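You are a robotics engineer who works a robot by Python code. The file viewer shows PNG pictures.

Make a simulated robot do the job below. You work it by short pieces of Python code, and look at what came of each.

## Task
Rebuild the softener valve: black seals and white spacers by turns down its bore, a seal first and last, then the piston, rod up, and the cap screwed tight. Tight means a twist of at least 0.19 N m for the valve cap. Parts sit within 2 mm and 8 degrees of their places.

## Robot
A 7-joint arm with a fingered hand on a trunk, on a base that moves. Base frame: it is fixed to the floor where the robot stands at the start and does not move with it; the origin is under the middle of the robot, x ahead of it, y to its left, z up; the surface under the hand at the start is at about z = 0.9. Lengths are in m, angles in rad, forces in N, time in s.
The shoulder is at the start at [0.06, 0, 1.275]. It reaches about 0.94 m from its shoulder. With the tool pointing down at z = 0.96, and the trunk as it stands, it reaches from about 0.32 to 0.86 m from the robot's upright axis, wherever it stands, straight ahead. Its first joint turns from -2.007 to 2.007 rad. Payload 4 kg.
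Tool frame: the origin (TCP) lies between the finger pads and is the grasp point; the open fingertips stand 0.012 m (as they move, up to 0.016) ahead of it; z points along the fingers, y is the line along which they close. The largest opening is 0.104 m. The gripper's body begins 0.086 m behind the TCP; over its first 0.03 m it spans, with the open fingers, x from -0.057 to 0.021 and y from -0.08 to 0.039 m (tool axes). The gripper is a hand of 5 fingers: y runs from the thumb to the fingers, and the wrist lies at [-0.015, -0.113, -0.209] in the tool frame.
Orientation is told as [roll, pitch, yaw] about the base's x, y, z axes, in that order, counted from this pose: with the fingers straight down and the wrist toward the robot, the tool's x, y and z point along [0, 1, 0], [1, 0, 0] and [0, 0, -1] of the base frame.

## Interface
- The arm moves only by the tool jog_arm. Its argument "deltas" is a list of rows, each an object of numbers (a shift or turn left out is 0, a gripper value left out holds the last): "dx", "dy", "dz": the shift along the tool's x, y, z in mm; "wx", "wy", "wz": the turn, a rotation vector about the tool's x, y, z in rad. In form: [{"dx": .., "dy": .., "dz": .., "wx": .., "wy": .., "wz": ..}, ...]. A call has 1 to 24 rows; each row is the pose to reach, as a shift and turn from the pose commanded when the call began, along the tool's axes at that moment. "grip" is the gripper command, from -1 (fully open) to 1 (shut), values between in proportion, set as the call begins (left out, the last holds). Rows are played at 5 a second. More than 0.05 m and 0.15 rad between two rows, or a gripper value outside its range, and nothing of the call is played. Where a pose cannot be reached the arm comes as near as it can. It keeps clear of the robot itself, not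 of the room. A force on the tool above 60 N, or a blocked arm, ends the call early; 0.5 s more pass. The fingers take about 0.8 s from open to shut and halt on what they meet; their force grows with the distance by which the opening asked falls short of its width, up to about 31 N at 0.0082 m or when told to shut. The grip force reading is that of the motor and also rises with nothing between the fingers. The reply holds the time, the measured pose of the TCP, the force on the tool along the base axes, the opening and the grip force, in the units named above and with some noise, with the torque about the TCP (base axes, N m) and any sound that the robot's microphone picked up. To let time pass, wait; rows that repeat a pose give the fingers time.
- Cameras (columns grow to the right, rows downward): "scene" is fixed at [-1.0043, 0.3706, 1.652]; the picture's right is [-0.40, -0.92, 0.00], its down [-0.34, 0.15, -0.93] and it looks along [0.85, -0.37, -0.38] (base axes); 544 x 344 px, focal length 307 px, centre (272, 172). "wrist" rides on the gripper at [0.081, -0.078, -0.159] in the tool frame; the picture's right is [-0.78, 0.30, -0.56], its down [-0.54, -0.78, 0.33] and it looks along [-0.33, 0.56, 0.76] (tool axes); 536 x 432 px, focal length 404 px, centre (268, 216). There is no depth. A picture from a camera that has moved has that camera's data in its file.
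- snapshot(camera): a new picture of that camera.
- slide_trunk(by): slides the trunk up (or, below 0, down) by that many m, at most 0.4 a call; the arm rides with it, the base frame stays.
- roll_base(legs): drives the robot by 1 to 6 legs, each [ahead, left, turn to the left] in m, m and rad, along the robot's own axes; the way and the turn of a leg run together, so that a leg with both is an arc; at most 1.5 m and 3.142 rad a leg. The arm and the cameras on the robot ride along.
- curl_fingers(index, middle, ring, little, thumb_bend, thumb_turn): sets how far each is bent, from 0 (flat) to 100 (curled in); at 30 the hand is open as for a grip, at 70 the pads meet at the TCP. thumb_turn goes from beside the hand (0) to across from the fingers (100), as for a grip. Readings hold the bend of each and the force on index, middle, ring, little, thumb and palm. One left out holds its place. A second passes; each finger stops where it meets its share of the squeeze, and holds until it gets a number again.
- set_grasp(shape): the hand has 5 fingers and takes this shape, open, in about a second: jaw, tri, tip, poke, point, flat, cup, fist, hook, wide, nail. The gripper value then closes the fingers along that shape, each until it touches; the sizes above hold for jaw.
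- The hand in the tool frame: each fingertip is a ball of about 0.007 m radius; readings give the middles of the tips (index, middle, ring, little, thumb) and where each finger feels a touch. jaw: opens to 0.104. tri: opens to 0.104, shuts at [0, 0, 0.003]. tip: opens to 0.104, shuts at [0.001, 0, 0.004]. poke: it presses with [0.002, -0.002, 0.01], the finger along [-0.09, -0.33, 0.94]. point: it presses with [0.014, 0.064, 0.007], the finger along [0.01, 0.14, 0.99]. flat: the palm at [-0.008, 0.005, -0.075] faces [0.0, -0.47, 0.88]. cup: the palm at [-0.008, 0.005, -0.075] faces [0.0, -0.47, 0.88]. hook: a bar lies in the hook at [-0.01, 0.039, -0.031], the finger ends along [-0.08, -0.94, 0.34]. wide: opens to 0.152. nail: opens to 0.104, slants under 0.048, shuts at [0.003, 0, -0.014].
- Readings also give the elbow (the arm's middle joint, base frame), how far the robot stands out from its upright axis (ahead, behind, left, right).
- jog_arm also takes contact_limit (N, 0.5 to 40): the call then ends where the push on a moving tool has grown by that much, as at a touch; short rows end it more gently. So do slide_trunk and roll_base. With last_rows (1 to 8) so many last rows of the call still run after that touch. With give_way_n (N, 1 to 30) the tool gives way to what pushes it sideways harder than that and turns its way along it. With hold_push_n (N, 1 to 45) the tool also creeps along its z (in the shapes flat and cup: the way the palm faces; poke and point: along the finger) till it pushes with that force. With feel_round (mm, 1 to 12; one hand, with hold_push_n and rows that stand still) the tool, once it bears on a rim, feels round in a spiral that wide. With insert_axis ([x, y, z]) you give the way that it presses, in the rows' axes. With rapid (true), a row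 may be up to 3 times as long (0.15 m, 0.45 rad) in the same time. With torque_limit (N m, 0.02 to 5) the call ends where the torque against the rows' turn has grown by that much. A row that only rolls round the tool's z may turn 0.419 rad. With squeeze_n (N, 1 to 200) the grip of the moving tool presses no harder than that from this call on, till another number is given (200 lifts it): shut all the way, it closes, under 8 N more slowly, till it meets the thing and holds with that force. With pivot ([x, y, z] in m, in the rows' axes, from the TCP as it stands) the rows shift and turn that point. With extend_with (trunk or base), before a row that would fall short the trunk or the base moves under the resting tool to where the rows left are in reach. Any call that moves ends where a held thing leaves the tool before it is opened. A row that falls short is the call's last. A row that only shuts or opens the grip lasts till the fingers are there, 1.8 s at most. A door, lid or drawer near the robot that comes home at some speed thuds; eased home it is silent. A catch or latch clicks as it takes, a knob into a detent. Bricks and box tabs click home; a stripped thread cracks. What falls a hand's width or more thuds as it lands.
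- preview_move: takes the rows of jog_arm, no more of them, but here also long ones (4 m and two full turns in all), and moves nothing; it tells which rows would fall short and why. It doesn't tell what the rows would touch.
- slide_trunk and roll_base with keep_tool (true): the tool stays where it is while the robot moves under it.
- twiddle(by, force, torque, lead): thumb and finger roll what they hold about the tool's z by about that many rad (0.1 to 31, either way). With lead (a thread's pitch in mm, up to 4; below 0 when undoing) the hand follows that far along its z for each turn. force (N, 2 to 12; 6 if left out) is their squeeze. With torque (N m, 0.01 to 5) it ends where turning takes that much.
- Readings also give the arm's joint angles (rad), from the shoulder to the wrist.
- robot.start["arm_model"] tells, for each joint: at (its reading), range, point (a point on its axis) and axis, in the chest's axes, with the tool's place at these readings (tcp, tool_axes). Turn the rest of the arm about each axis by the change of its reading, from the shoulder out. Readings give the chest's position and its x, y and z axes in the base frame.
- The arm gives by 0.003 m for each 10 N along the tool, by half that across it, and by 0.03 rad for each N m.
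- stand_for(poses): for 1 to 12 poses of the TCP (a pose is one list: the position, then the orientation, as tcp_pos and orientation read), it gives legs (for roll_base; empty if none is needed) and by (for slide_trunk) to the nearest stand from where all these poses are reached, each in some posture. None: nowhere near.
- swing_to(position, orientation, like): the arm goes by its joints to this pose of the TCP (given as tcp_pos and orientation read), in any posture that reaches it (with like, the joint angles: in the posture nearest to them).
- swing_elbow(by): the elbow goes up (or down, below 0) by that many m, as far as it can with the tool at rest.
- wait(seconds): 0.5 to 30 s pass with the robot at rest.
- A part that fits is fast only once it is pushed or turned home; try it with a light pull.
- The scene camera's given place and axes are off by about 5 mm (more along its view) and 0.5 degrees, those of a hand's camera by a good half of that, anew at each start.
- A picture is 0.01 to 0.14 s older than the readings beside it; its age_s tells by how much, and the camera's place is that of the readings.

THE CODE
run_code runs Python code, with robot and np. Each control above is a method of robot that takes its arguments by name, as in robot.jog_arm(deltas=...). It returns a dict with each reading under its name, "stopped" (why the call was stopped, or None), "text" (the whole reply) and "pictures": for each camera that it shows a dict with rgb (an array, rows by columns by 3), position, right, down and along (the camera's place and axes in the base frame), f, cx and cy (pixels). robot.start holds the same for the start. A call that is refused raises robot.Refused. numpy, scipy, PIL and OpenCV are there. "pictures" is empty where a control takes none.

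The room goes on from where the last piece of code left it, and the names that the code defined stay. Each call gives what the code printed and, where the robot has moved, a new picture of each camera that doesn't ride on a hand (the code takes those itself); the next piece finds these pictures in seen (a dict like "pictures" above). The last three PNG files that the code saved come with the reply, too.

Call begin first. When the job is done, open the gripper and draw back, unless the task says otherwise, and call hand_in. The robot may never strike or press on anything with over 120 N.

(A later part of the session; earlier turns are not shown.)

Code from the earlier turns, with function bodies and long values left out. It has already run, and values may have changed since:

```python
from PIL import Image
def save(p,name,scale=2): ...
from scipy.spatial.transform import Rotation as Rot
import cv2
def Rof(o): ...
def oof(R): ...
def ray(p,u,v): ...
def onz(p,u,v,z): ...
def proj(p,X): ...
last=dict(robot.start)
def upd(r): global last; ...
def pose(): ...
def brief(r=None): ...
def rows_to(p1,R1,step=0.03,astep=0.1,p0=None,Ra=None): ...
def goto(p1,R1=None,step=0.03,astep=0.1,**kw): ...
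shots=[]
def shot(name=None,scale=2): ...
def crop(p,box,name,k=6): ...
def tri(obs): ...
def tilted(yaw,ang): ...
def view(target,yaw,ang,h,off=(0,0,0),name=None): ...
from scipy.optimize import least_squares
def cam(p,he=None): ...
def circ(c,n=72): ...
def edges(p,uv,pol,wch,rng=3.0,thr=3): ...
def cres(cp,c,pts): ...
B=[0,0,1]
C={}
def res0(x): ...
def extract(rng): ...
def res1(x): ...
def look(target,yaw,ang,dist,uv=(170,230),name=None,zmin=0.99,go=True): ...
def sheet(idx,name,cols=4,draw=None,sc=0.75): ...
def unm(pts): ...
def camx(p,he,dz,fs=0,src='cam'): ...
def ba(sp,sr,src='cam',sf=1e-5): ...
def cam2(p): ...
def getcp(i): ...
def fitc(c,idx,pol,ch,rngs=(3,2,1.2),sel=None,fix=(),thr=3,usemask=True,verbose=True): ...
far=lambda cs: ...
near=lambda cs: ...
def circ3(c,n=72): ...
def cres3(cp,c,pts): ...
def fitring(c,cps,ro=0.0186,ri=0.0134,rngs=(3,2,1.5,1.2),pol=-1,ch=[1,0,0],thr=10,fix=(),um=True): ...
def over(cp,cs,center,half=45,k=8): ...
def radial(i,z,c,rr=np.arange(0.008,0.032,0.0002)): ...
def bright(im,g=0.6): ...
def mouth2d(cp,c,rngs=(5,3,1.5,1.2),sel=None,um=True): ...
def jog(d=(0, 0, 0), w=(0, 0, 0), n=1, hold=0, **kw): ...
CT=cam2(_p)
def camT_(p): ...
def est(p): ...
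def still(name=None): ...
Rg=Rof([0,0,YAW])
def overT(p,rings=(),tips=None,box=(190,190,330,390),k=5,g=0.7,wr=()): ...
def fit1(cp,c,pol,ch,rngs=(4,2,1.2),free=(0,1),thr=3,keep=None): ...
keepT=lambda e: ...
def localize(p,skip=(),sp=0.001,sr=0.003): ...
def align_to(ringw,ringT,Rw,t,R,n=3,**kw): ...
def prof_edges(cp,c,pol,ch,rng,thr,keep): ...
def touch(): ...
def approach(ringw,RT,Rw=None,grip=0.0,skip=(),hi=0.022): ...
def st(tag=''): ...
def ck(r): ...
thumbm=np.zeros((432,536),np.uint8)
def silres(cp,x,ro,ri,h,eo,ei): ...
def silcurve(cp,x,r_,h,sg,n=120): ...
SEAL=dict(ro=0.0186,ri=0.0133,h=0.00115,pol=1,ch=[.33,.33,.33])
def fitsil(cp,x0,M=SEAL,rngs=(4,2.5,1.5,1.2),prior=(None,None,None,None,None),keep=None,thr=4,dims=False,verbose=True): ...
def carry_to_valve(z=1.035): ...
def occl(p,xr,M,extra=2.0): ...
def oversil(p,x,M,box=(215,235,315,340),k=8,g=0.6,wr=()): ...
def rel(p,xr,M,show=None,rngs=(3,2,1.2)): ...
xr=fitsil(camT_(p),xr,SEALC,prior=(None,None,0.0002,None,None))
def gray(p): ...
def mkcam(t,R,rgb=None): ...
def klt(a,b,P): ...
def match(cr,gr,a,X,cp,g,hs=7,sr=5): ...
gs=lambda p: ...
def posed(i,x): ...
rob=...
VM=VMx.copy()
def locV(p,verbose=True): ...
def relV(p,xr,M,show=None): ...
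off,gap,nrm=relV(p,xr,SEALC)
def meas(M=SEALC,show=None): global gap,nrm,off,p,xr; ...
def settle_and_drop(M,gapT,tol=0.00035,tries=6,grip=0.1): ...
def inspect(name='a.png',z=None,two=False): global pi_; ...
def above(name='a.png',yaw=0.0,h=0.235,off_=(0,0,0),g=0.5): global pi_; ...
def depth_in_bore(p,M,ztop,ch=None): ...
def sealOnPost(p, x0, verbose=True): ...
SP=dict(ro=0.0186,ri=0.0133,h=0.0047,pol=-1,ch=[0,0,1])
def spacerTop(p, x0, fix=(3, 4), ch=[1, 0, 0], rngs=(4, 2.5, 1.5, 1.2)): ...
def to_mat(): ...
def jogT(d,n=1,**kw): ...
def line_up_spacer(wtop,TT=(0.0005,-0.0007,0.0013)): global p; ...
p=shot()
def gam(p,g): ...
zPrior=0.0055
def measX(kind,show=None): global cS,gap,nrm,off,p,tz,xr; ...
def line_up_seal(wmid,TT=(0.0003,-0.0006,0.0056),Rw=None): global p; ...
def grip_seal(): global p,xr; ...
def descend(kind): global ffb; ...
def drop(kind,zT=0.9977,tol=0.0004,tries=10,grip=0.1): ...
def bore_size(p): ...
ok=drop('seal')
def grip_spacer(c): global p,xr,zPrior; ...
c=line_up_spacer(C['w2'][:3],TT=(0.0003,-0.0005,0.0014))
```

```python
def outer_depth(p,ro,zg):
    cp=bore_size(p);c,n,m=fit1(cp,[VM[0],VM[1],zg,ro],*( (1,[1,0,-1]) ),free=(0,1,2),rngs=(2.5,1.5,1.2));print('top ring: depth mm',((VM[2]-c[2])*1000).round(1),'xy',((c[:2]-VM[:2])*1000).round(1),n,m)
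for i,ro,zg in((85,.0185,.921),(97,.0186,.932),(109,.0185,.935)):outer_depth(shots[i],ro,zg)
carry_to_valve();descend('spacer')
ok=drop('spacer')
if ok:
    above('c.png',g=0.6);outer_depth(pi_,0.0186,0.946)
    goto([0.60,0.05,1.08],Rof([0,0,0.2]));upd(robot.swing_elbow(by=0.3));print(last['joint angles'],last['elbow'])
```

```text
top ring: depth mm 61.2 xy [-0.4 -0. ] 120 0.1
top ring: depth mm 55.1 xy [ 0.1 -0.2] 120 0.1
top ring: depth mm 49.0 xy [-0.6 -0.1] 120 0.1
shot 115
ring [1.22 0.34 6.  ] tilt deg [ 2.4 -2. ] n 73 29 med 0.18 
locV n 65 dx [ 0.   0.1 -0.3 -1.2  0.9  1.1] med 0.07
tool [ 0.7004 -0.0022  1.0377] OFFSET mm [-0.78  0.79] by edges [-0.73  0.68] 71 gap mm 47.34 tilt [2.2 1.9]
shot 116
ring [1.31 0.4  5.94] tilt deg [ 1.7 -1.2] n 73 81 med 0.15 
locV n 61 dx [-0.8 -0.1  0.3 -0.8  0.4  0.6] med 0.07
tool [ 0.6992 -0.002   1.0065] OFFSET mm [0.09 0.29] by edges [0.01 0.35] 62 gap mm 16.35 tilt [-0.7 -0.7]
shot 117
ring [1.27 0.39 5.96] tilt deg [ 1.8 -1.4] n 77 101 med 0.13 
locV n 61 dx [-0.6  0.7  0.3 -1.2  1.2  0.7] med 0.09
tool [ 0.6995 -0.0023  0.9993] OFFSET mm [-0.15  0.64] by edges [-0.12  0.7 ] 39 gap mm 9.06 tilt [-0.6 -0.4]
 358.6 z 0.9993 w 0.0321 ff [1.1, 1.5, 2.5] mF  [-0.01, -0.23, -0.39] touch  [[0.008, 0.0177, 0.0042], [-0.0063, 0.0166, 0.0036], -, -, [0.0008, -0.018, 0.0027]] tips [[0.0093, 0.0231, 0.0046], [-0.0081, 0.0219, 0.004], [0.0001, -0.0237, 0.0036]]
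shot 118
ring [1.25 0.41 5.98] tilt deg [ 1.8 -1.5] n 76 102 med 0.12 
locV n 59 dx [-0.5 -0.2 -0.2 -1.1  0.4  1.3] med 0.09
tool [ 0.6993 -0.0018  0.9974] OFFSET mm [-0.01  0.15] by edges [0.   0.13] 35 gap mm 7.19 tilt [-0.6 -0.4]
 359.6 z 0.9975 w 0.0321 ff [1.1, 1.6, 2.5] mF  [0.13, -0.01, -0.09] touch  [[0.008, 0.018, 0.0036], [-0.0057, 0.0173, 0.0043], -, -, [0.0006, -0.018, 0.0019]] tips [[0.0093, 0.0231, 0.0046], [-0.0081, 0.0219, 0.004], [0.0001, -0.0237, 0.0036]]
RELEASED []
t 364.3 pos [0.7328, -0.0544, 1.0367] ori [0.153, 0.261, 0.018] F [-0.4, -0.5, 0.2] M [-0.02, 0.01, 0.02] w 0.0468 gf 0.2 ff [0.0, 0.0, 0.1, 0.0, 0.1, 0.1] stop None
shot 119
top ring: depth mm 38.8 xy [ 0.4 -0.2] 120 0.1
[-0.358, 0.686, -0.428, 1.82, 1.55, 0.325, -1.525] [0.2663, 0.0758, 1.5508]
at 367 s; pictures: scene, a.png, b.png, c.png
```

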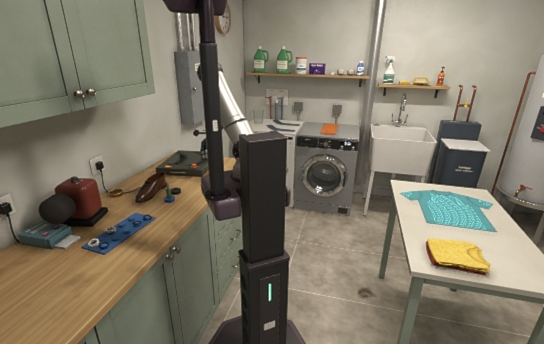

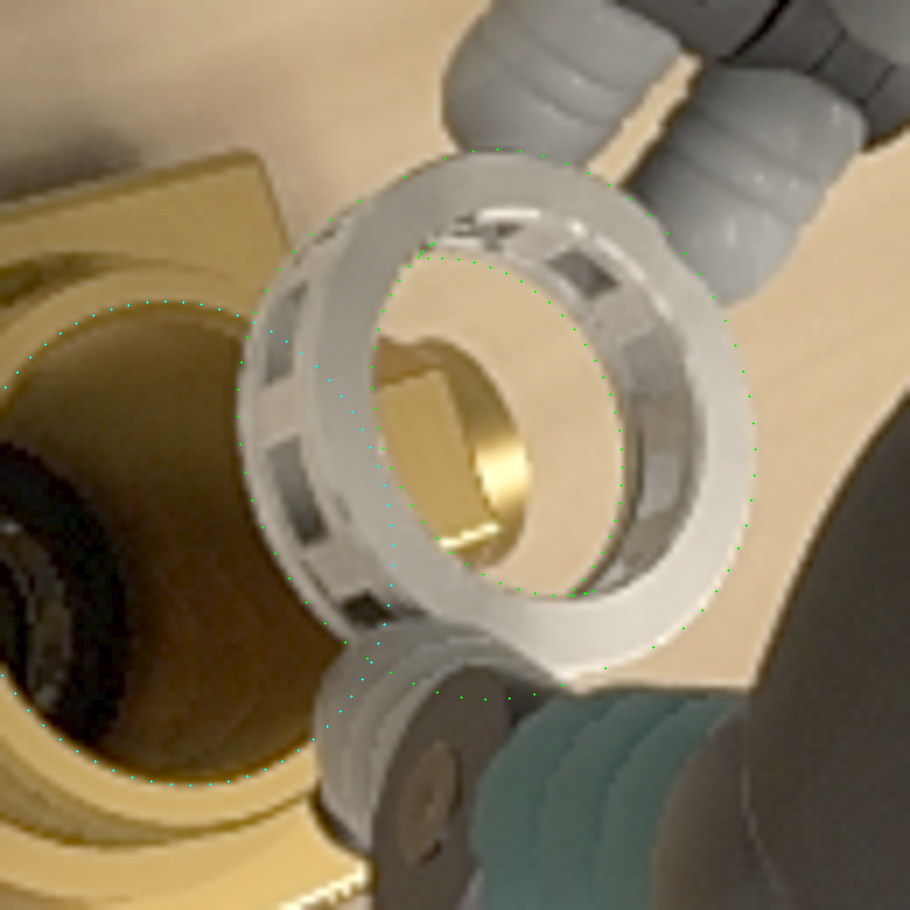

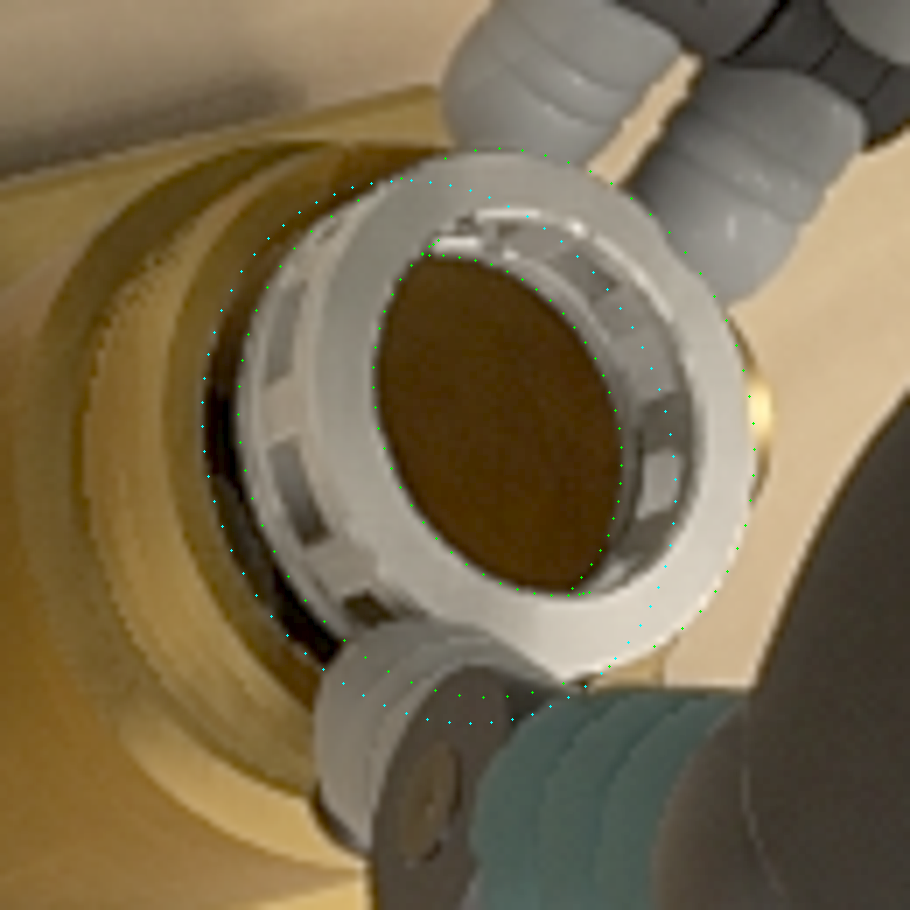

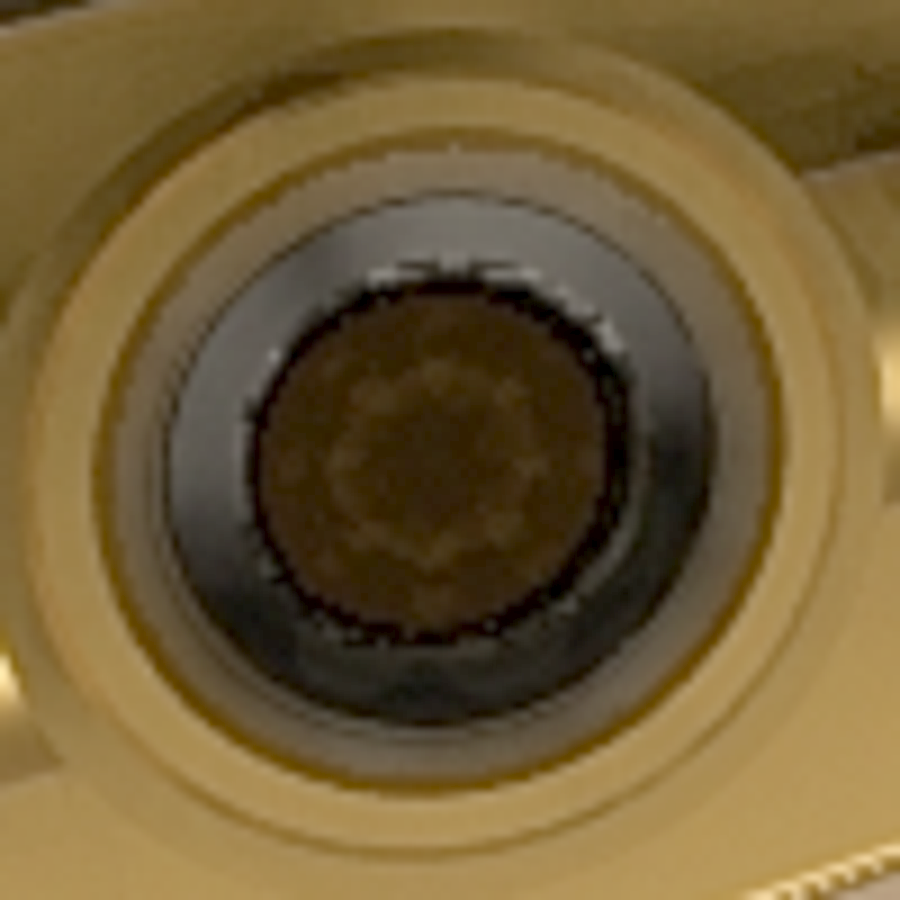

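```python
def oblique():
    out=[]
    for yaw,uv in((0.55,(130,270)),(-0.7,(130,270))):
        out.append(look(VM[:3],yaw,0.0,0.255,uv=uv,zmin=1.04))
    return out
def stack_fit(ps,ro,ri,zg,name='a.png',half=48):
    cps=[]
    for q in ps:
        cp=cam2(q);c,e,m=mouth2d(cp,VM,um=False,rngs=(3,1.5,1.2));cp=dict(cp);cp['position']=cp['position']+VM[:3]-c[:3];cps.append(cp)
    c=np.array([VM[0],VM[1],zg,ro,0,0])
    for rng in(3,2,1.2):
        ee=[]
        for cp in cps:
            e=edges(cp,proj(cp,circ3(c,120)),1,[1,0,-1],rng,4)
            if len(e):e=e[cres(cp,VM,e)<-2.5]
            ee.append(e)
        fr=[0,1,2,4,5]
        def f(y):
            q=c.copy();q[fr]=y;return np.concatenate([cres3(cp,q,e) for cp,e in zip(cps,ee) if len(e)]+[(y[:2]-VM[:2])/0.002])
        sol=least_squares(f,c[fr],x_scale=[.001]*3+[.05]*2,loss='cauchy',f_scale=.3);c[fr]=sol.x
    print('top face depth mm',((VM[2]-c[2])*1000).round(1),'xy',((c[:2]-VM[:2])*1000).round(1),'tilt',np.degrees(c[4:]).round(1),[len(e) for e in ee],np.median(np.abs(sol.fun)).round(2))
    Image.fromarray(np.hstack([bright(over(cp,[c],VM[:3],half=half,k=6),0.55) for cp in cps])).save(name);return c
ptop=pi_;ob_=oblique();stack_fit([ptop]+ob_,0.0186,0.0133,0.946)
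```

```text
t 369.9 pos [0.7178, -0.043, 1.0637] ori [0.0, -0.002, 0.55] F [-0.5, 1.0, 0.3] M [0.0, 0.03, -0.02] w 0.0468 gf 0.1 ff [0.1, 0.0, 0.0, 0.0, 0.0, 0.0] stop None
shot 120
t 374.3 pos [0.6651, -0.0331, 1.0636] ori [0.0, 0.002, -0.701] F [0.4, 0.7, -0.2] M [-0.03, 0.02, 0.0] w 0.0468 gf 0.0 ff [0.0, 0.1, 0.0, 0.0, 0.1, 0.1] stop None
shot 121
top face depth mm 37.5 xy [ 0.3 -0.2] tilt [ 1.3 -1.8] [120, 50, 50] 0.1
at 374 s; pictures: scene, a.png
```

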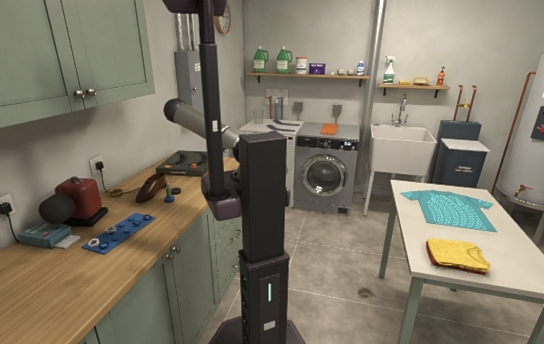

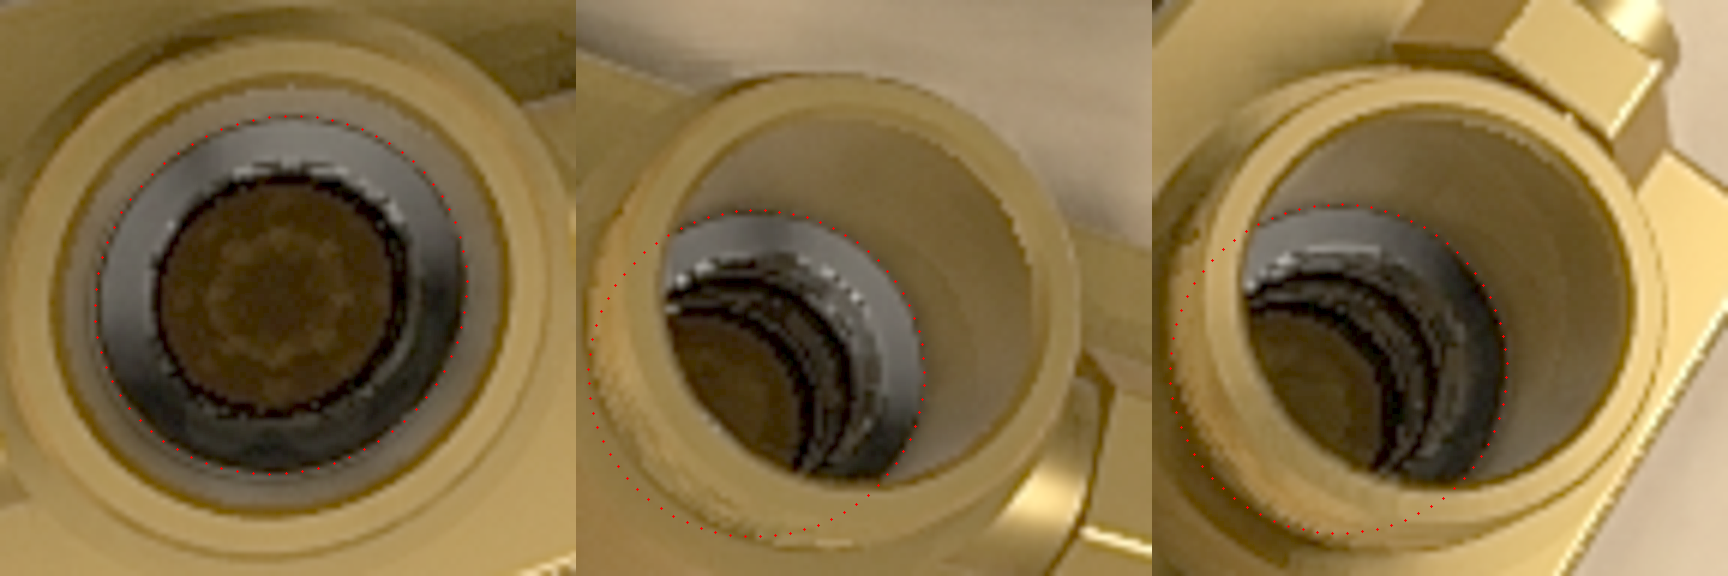

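```python
goto([0.60,0.05,1.08],Rof([0,0,0.2]));upd(robot.swing_elbow(by=0.3))
to_mat();n3=len(shots)
Ms=np.array([0.333,0.423,0.92])
for yaw,uv,d in((0.8,(170,250),0.27),(0.2,(170,250),0.27),(1.3,(150,250),0.27)): look(Ms,yaw,0,d,uv=uv,zmin=0.98)
print(last['joint angles'],last['elbow'])
ims=[bright(over(cam2(shots[i]),[C['p1'],C['p2']],Ms,half=95,k=3),0.7) for i in range(n3,n3+3)]
Image.fromarray(np.hstack(ims)).save('a.png');save(shots[n3],'b.png')
```

```text
t 383.9 pos [0.3352, 0.3798, 1.0034] ori [0.0, -0.002, 0.804] F [0.2, -0.2, -0.3] M [-0.02, 0.0, -0.03] w 0.0468 gf 0.2 ff [0.1, 0.1, 0.0, 0.0, 0.0, 0.0] stop None
shot 122
t 387.2 pos [0.3076, 0.3853, 1.0029] ori [0.001, 0.0, 0.195] F [-0.8, -0.6, -0.1] M [0.01, 0.03, 0.02] w 0.0468 gf 0.0 ff [0.0, 0.0, 0.1, 0.0, 0.0, 0.0] stop None
shot 123
t 391.2 pos [0.3645, 0.3864, 1.007] ori [0.001, -0.002, 1.302] F [-0.1, -0.3, -0.3] M [0.02, 0.01, -0.02] w 0.0468 gf 0.1 ff [0.0, 0.0, 0.1, 0.0, 0.0, 0.0] stop None
shot 124
[-1.471, 1.061, -0.911, 1.925, 2.035, 0.93, -1.984] [0.0868, 0.3057, 1.45]
at 391 s; pictures: scene, a.png, b.png
```

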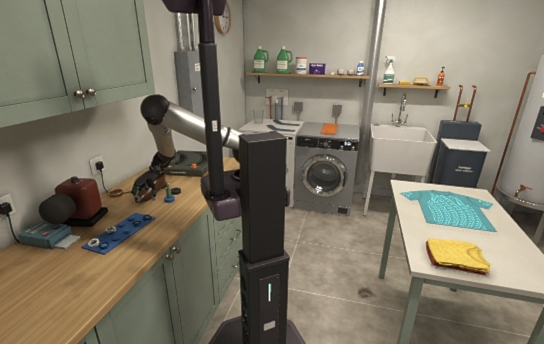

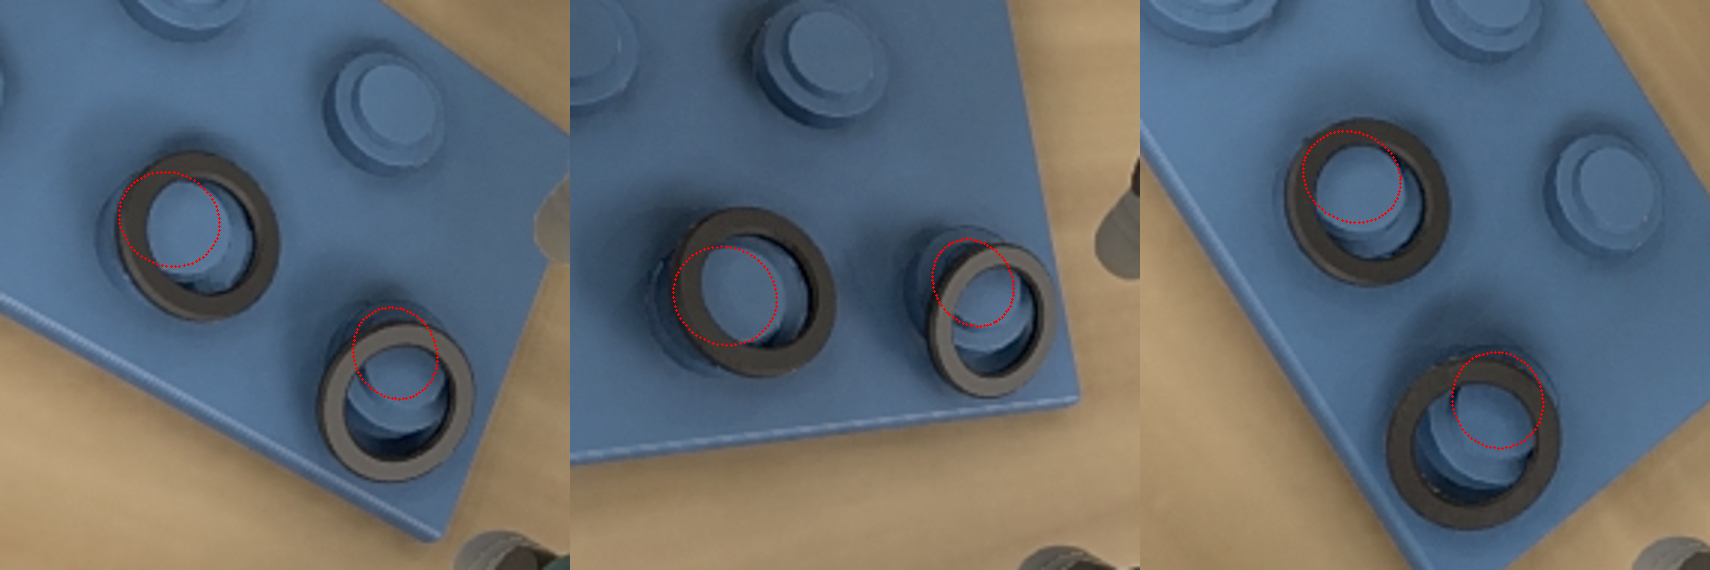

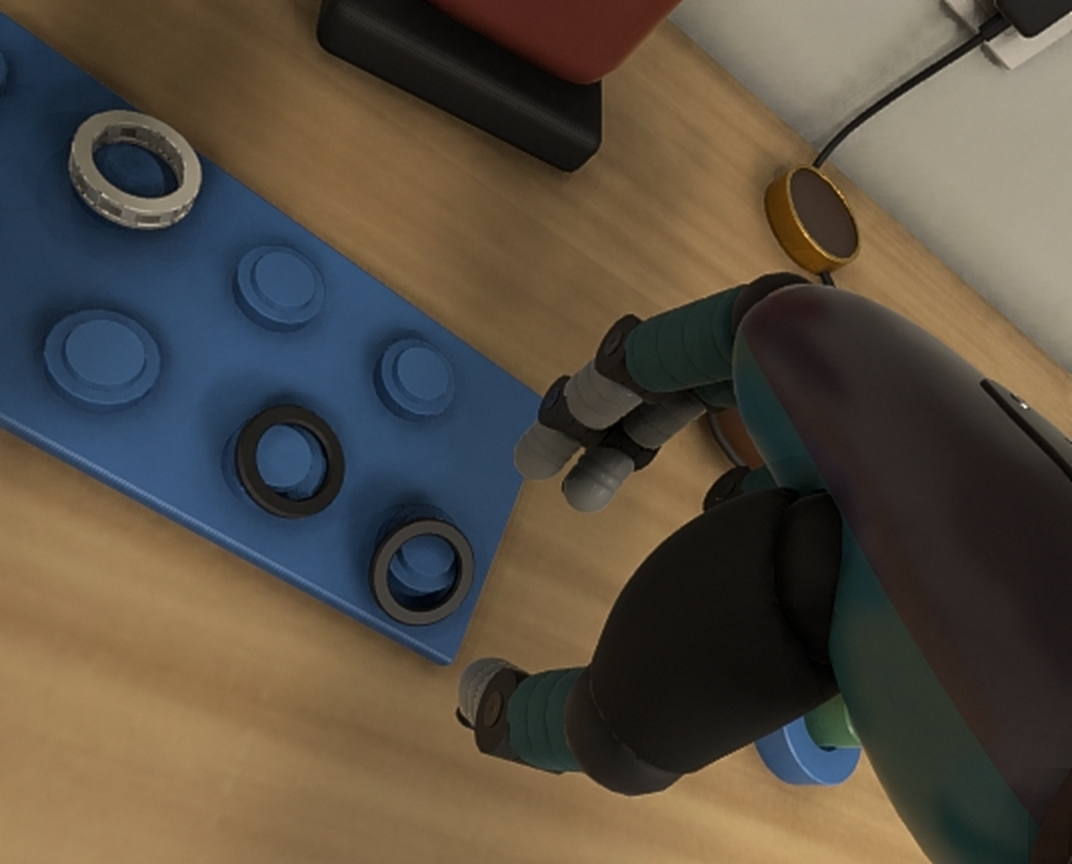

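```python
def ortho(i,z,c,half=0.16,res=0.0004,cp=None):
    cp=cp or cam2(shots[i]);xs=np.arange(-half,half,res);gx,gy=np.meshgrid(xs,-xs)
    X=np.stack([c[0]+gx.ravel(),c[1]+gy.ravel(),np.full(gx.size,z)],1);uv=proj(cp,X).reshape(*gx.shape,2).astype(np.float32)-.5
    return cv2.remap(cp['rgb'],uv[...,0],uv[...,1],cv2.INTER_LINEAR)
a=ortho(45,0.906,(0.39,0.48)).mean(2);b=ortho(122,0.906,(0.39,0.48)).mean(2)
Image.fromarray(np.clip(np.stack([a,b,b],2)*1.8,0,255).astype(np.uint8)).save('a.png')
def fitsil_multi(cps,x0,M,rngs=(5,3,2,1.2),keeps=None,thr=4):
    x=np.array(x0,float);d=[M['ro'],M['ri'],M['h']]
    for rng in rngs:
        ee=[]
        for cp in cps:
            eo=edges(cp,silcurve(cp,x,d[0],d[2],1),M['pol'],M['ch'],rng,thr);ei=edges(cp,silcurve(cp,x,d[1],d[2],-1),-M['pol'],M['ch'],rng,thr);ee.append((eo[keepT(eo)],ei[keepT(ei)]))
        sol=least_squares(lambda y:np.concatenate([silres(cp,y,*d,eo,ei) for cp,(eo,ei) in zip(cps,ee)]),x,x_scale=[.001]*3+[.05]*2,loss='cauchy',f_scale=0.3*max(1,rng/1.5));x=sol.x
    print(x[:3],np.degrees(x[3:]).round(1),np.median(np.abs(sol.fun)).round(2));return x
cps=[cam2(shots[i]) for i in range(n3,n3+3)]
def px(i,u,v):
    c=proj(cam2(shots[i]),Ms);return (cam2(shots[i]),int(c[0]-95)+u/3,int(c[1]-95)+v/3)
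X2,_=tri([px(n3,199,236),px(n3+1,756-570,292),px(n3+2,1368-1140,202)]);X1,_=tri([px(n3,396,402),px(n3+1,993-570,320),px(n3+2,1473-1140,444)]);print(X1,X2)
SB=dict(SEAL,ch=[-1,0,1])
S2=fitsil_multi(cps,np.r_[X2,0,0],SB);S1=fitsil_multi(cps,np.r_[X1,0,0],SB)
ims=[bright(over(cp,[np.r_[S[:3],0.0185,S[3:]] for S in(S1,S2)],Ms,half=95,k=3),0.7) for cp in cps]
Image.fromarray(np.hstack(ims)).save('b.png')
```

```text
[0.3516 0.3926 0.9163] [0.3172 0.4385 0.919 ]
[0.3176 0.4387 0.919 ] [5.9 8.7] 0.24
[0.3512 0.3928 0.9174] [ 21.7 -10. ] 0.17
at 391 s; pictures: a.png, b.png
```

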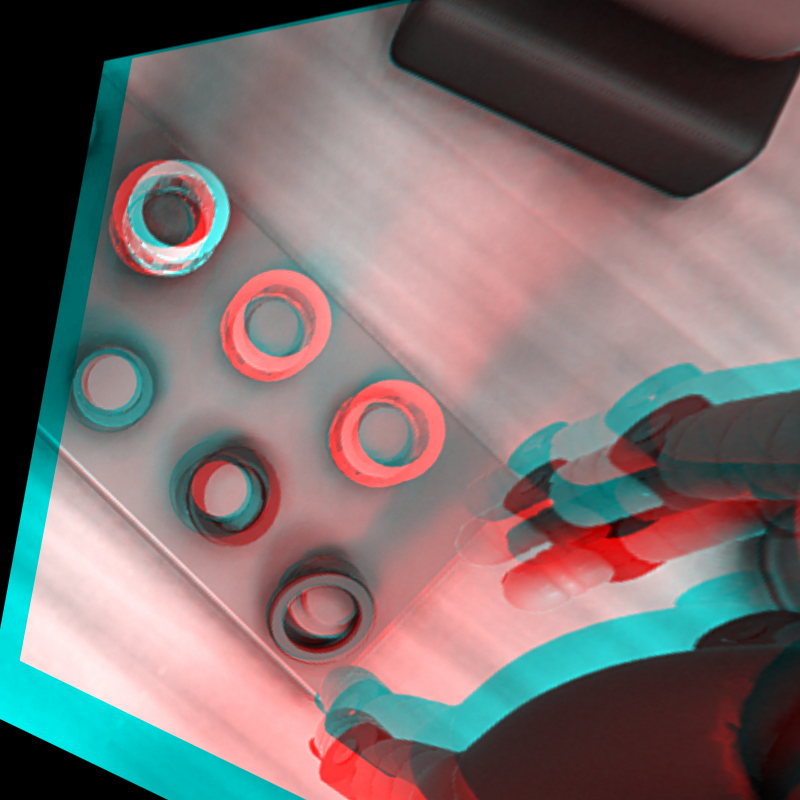

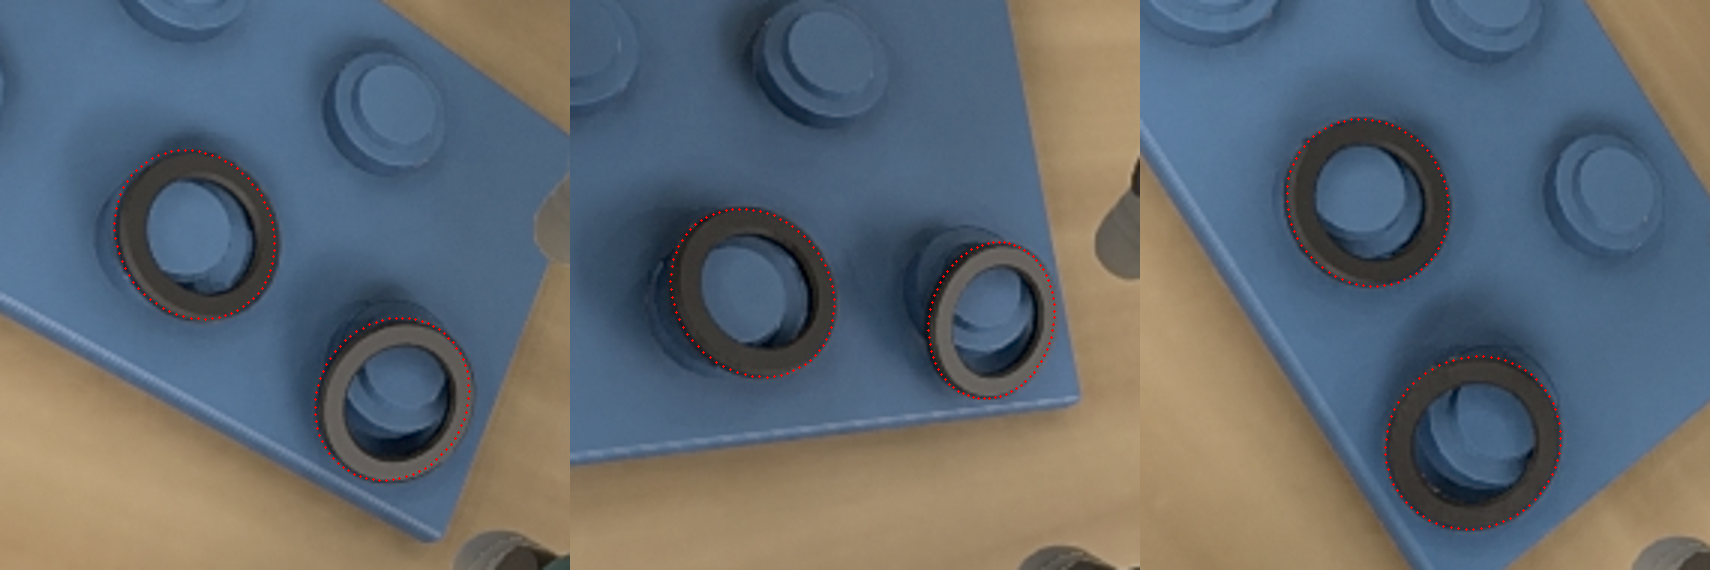

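```python
e1=np.r_[C['w1'][:2],0.9198,0.0105];e2=np.r_[C['w2'][:2],0.9198,0.0105]
ims=[]
for i in (n3,n3+1,n3+2):
    cp=cam2(shots[i]);cs=[e1,e2,C['p3'],C['p2'],C['p1'],C['w3']]
    cs+=[np.r_[c_[:2],0.916,0.0153] for c_ in cs[:5]]
    if i==n3: Image.fromarray(bright(over(cp,cs,[0.315,0.475,0.92],half=140,k=4),0.7)).save('a.png')
    if i==n3+2: Image.fromarray(bright(over(cp,cs,[0.325,0.465,0.92],half=140,k=4),0.7)).save('b.png')
W3=fitring([*C['w3'][:3],0,0],cps,rngs=(5,3,2,1.2),um=False)
```

```text
[ 0.294   0.5405  0.9285 -0.0127  0.0096] 0.13 139
at 391 s; pictures: a.png, b.png
```

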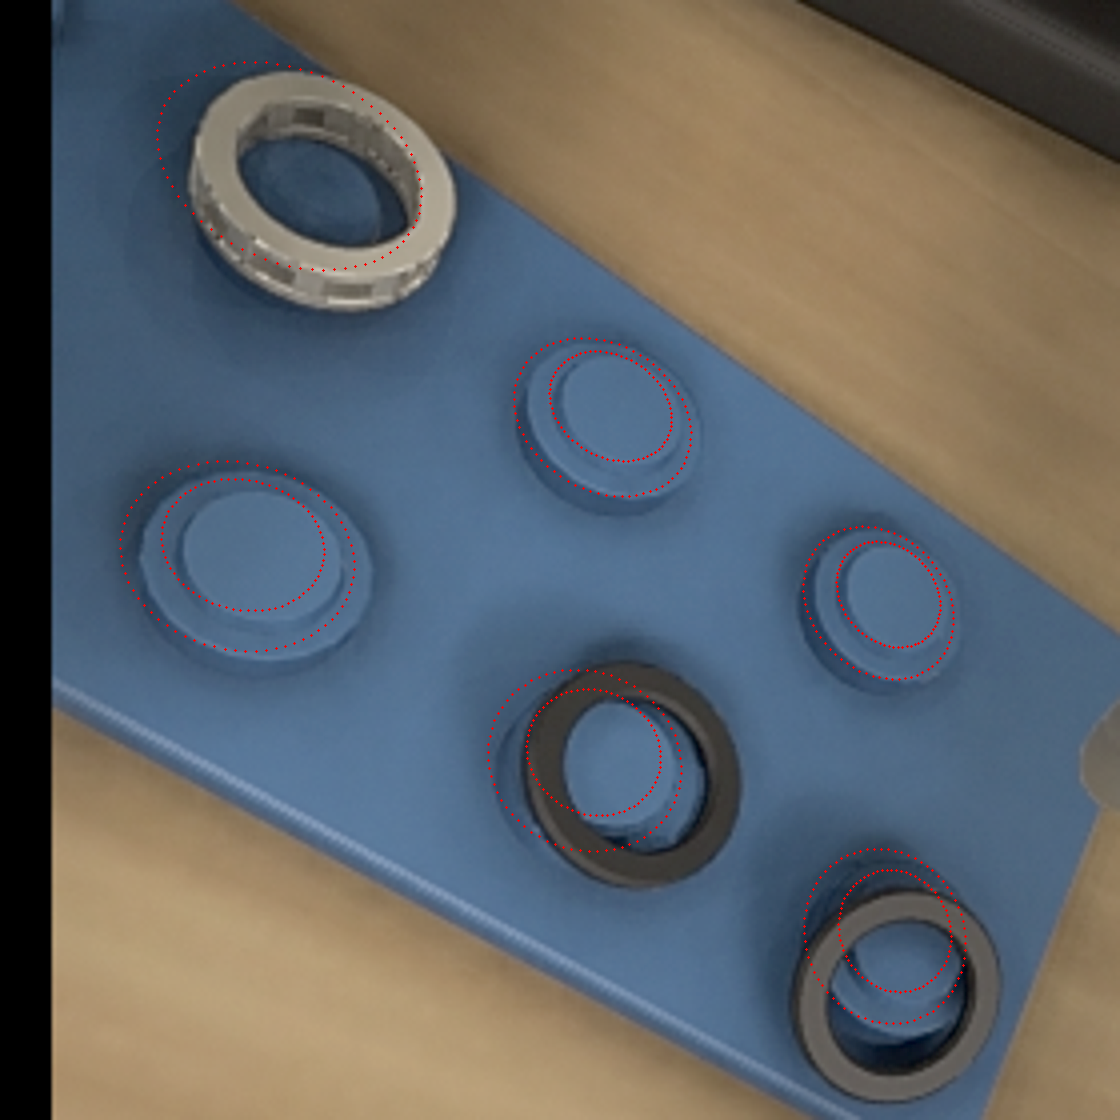

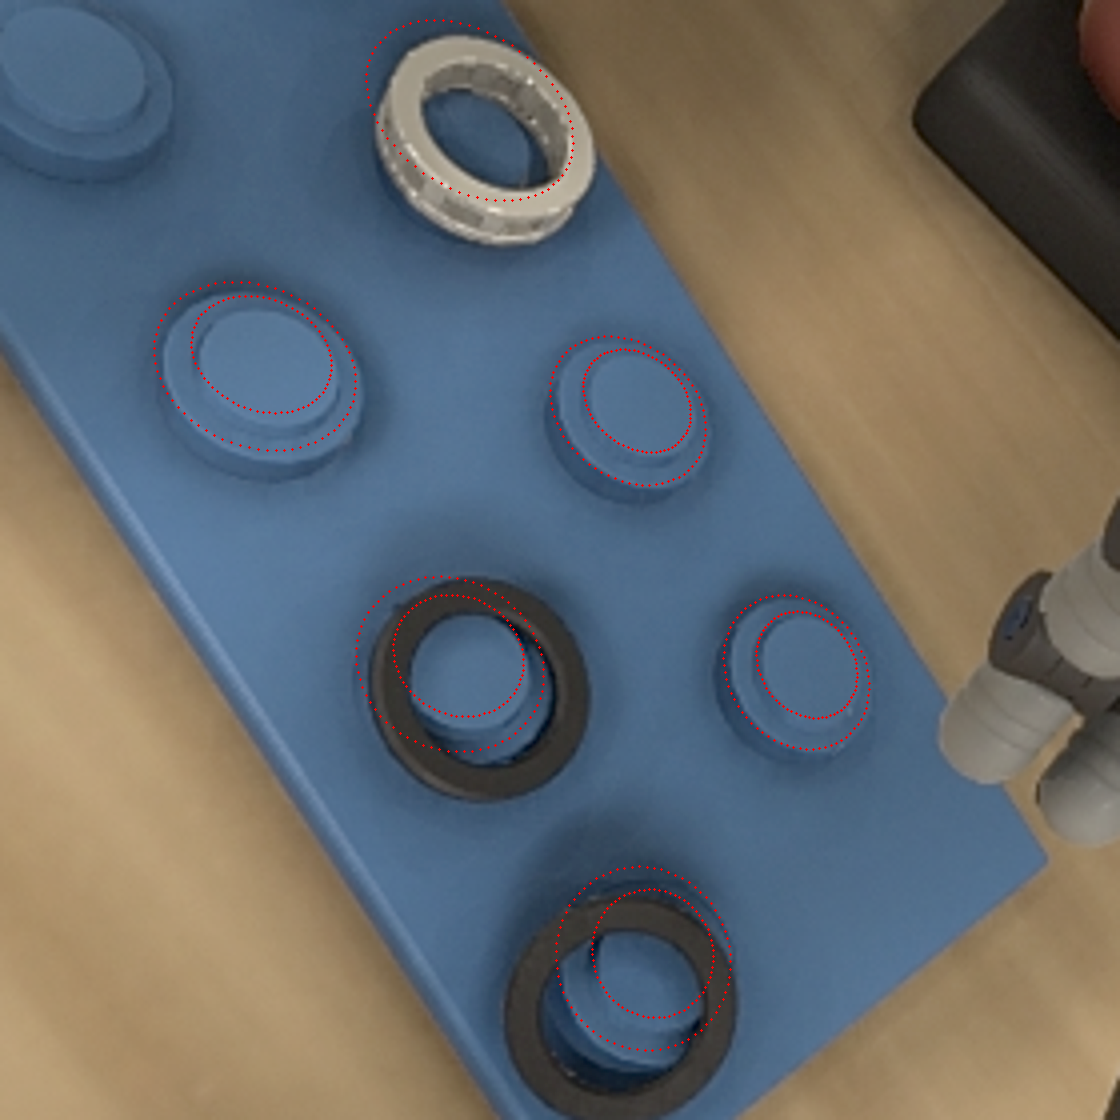

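```python
def sealOuter(p,x0,tp=0.05,rngs=(4,2,1.2)):
    cp=camT_(p);keep=lambda e: thumbm[e[:,1].astype(int),e[:,0].astype(int)]==0
    x=np.array(x0,float);x0=x.copy()
    for rng in rngs:
        eo=edges(cp,silcurve(cp,x,0.0185,0.00115,1),1,B,rng,4);eo=eo[keep(eo)]
        s_=least_squares(lambda y:np.r_[rob(silres(cp,y,0.0185,0.0127,0.00115,eo,[]),0.25*max(1,rng/1.5)),(y[3:]-x0[3:])/tp],x,x_scale=[.001]*3+[.05]*2);x=s_.x
    print('outer',(x[:3]*1000).round(1),np.degrees(x[3:]).round(1),len(eo),np.median(np.abs(silres(cp,x,0.0185,0.0127,0.00115,eo,[]))).round(2));return x
def ringR(S,yaw): return Rot.from_rotvec([S[3],S[4],0]).as_matrix()@Rof([0,0,yaw])
def onray(x,z): return CT['position']+(x-CT['position'])*(z-CT['position'][2])/(x[2]-CT['position'][2])
goto([0.33,0.41,1.02],Rg);upd(robot.swing_elbow(by=0.3));print(last['joint angles'],last['elbow'])
Rw=ringR(S2,0.975);TT=np.array([0.0003,-0.0006,0.0051]);tg=S2[:3]-Rw@TT;up=-Rw[:,2]
goto(tg+up*0.05,Rw,grip=0.05);goto(tg+up*0.02,Rw,step=0.015)
p=still();t,R=est(p);pr=R.T@(S2[:3]-t);print(pr*1000,oof(R),oof(Rw))
x=sealOuter(p,np.r_[pr,0,0]);x_=fitsil(camT_(p),x,SB)
Image.fromarray(np.hstack([oversil(p,y,SEAL,box=(195,235,295,345),k=7,g=.6) for y in(x,x_)])).save('a.png')
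```

```text
[-1.333, 0.747, -0.393, 2.0, 2.766, 0.204, -2.431] [0.1161, 0.2308, 1.5348]
shot 125
[ 0.704  -0.721  23.3685] [ 0.1819 -0.007   0.9757] [ 0.1843 -0.0004  0.975 ]
outer [ 0.8 -1.7 22.5] [-0.1  0.4] 95 0.11
ring [ 0.21 -1.15 23.74] tilt deg [-0.3 -0.2] n 96 89 med 0.12
at 397 s; pictures: scene, a.png
```

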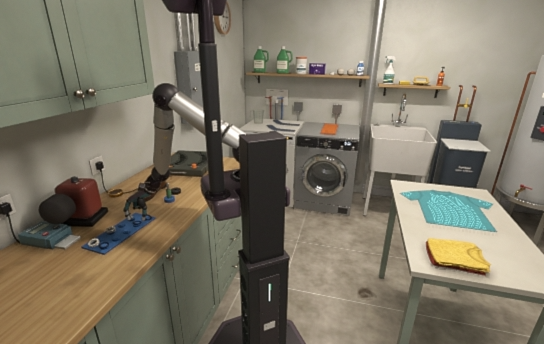

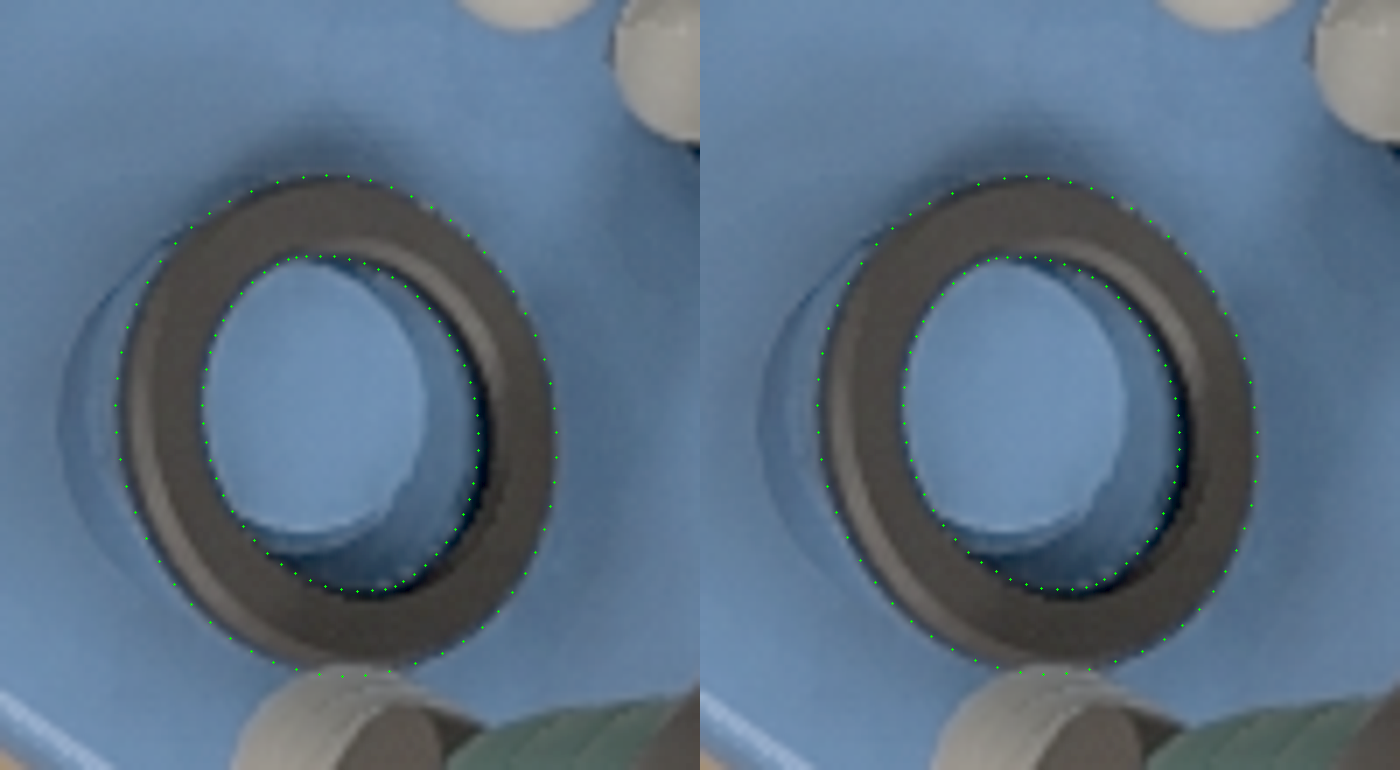

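```python
def fine_tilt(S,TT=(0.0003,-0.0006,0.0049),tries=7,useboth=True):
    global p
    TT=np.array(TT)
    for k in range(tries):
        if k: p=still()
        t,R=est(p);pr=R.T@(S[:3]-t);x=sealOuter(p,np.r_[pr,0,0]);x_=fitsil(camT_(p),x,SB)
        z=0.45*x[2]+0.25*pr[2]+0.3*(x_[2]-0.0007) if useboth else 0.65*x[2]+0.35*pr[2]
        d=onray(x[:3],z)-TT;print('pred',(pr*1000).round(1),'err',(d*1000).round(2));st()
        if np.abs(d[:2]).max()<0.0007 and abs(d[2])<0.0004:return True
        big=d[2]>0.005
        if big:d[2]-=0.0005
        ck(jogT(d*(1 if big else 0.8),n=4 if big else 1,contact_limit=5))
    return False
if fine_tilt(S2): grip_seal()
```

```text
outer [ 0.8 -1.7 22.5] [-0.1  0.4] 95 0.11
ring [ 0.21 -1.15 23.74] tilt deg [-0.3 -0.2] n 96 89 med 0.12 
pred [ 0.7 -0.7 23.4] err [ 0.33 -0.96 17.99]
 397.1 z 0.9416 w 0.0479 ff [0.0, 0.1, 0.1] mF  [0.59, -0.37, -0.41] touch None tips [[0.0093, 0.0308, 0.0042], [-0.0077, 0.0318, 0.004], [-0.0003, -0.0323, 0.003]]
shot 126
outer [ 1.1 -2.6  4. ] [-0.3  1.2] 88 0.15
ring [ 0.31 -1.8   5.45] tilt deg [-0.  -0.3] n 92 116 med 0.11 
pred [ 0.3 -1.1  5.1] err [ 0.53 -1.76 -0.4 ]
 398.9 z 0.9241 w 0.0479 ff [0.0, 0.0, 0.1] mF  [0.11, 0.01, -0.26] touch None tips [[0.0093, 0.0308, 0.0042], [-0.0077, 0.0318, 0.004], [-0.0003, -0.0323, 0.003]]
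shot 127
outer [ 0.2 -1.1  4.1] [-0.1  1. ] 84 0.12
ring [-0.58 -0.44  5.58] tilt deg [-0.2 -0.1] n 87 118 med 0.12 
pred [-1.4 -0.1  4.8] err [-0.25 -0.36 -0.39]
 400.0 z 0.9238 w 0.0479 ff [0.0, 0.0, 0.0] mF  [-0.02, 0.0, 0.03] touch None tips [[0.0093, 0.0308, 0.0042], [-0.0077, 0.0318, 0.004], [-0.0003, -0.0323, 0.003]]
closed 401.6 z 0.9237 w 0.0313 ff [2.3, 1.2, 3.3] mF  [0.2, 0.04, -0.03] touch  [[0.0073, 0.0165, 0.0041], [-0.0059, 0.0165, 0.0034], -, -, [0.0015, -0.019, 0.0026]] tips [[0.0085, 0.0206, 0.0045], [-0.0081, 0.0228, 0.0041], [-0.0002, -0.0252, 0.0032]]
shot 128
lift 403.0 z 0.9335 w 0.0313 ff [2.3, 1.1, 3.3] mF None touch  [[0.0071, 0.0158, 0.0036], [-0.0052, 0.0156, 0.0034], -, -, [0.0022, -0.0189, 0.002]] tips [[0.0085, 0.0206, 0.0045], [-0.0081, 0.0228, 0.0041], [-0.0002, -0.0252, 0.0032]]
shot 129
shot 130
up 405.0 z 0.9572 w 0.0313 ff [2.4, 1.0, 3.4] mF  [0.12, -0.14, -0.24] touch  [[0.007, 0.0167, 0.0046], [-0.0064, 0.0163, 0.004], -, -, [0.0008, -0.0193, 0.0032]] tips [[0.0085, 0.0206, 0.0045], [-0.0081, 0.0228, 0.0041], [-0.0002, -0.0252, 0.0032]]
ring [-0.59 -0.54  5.11] tilt deg [ 1.2 -0.9] n 81 120 med 0.11
at 405 s; pictures: scene, a.png
```

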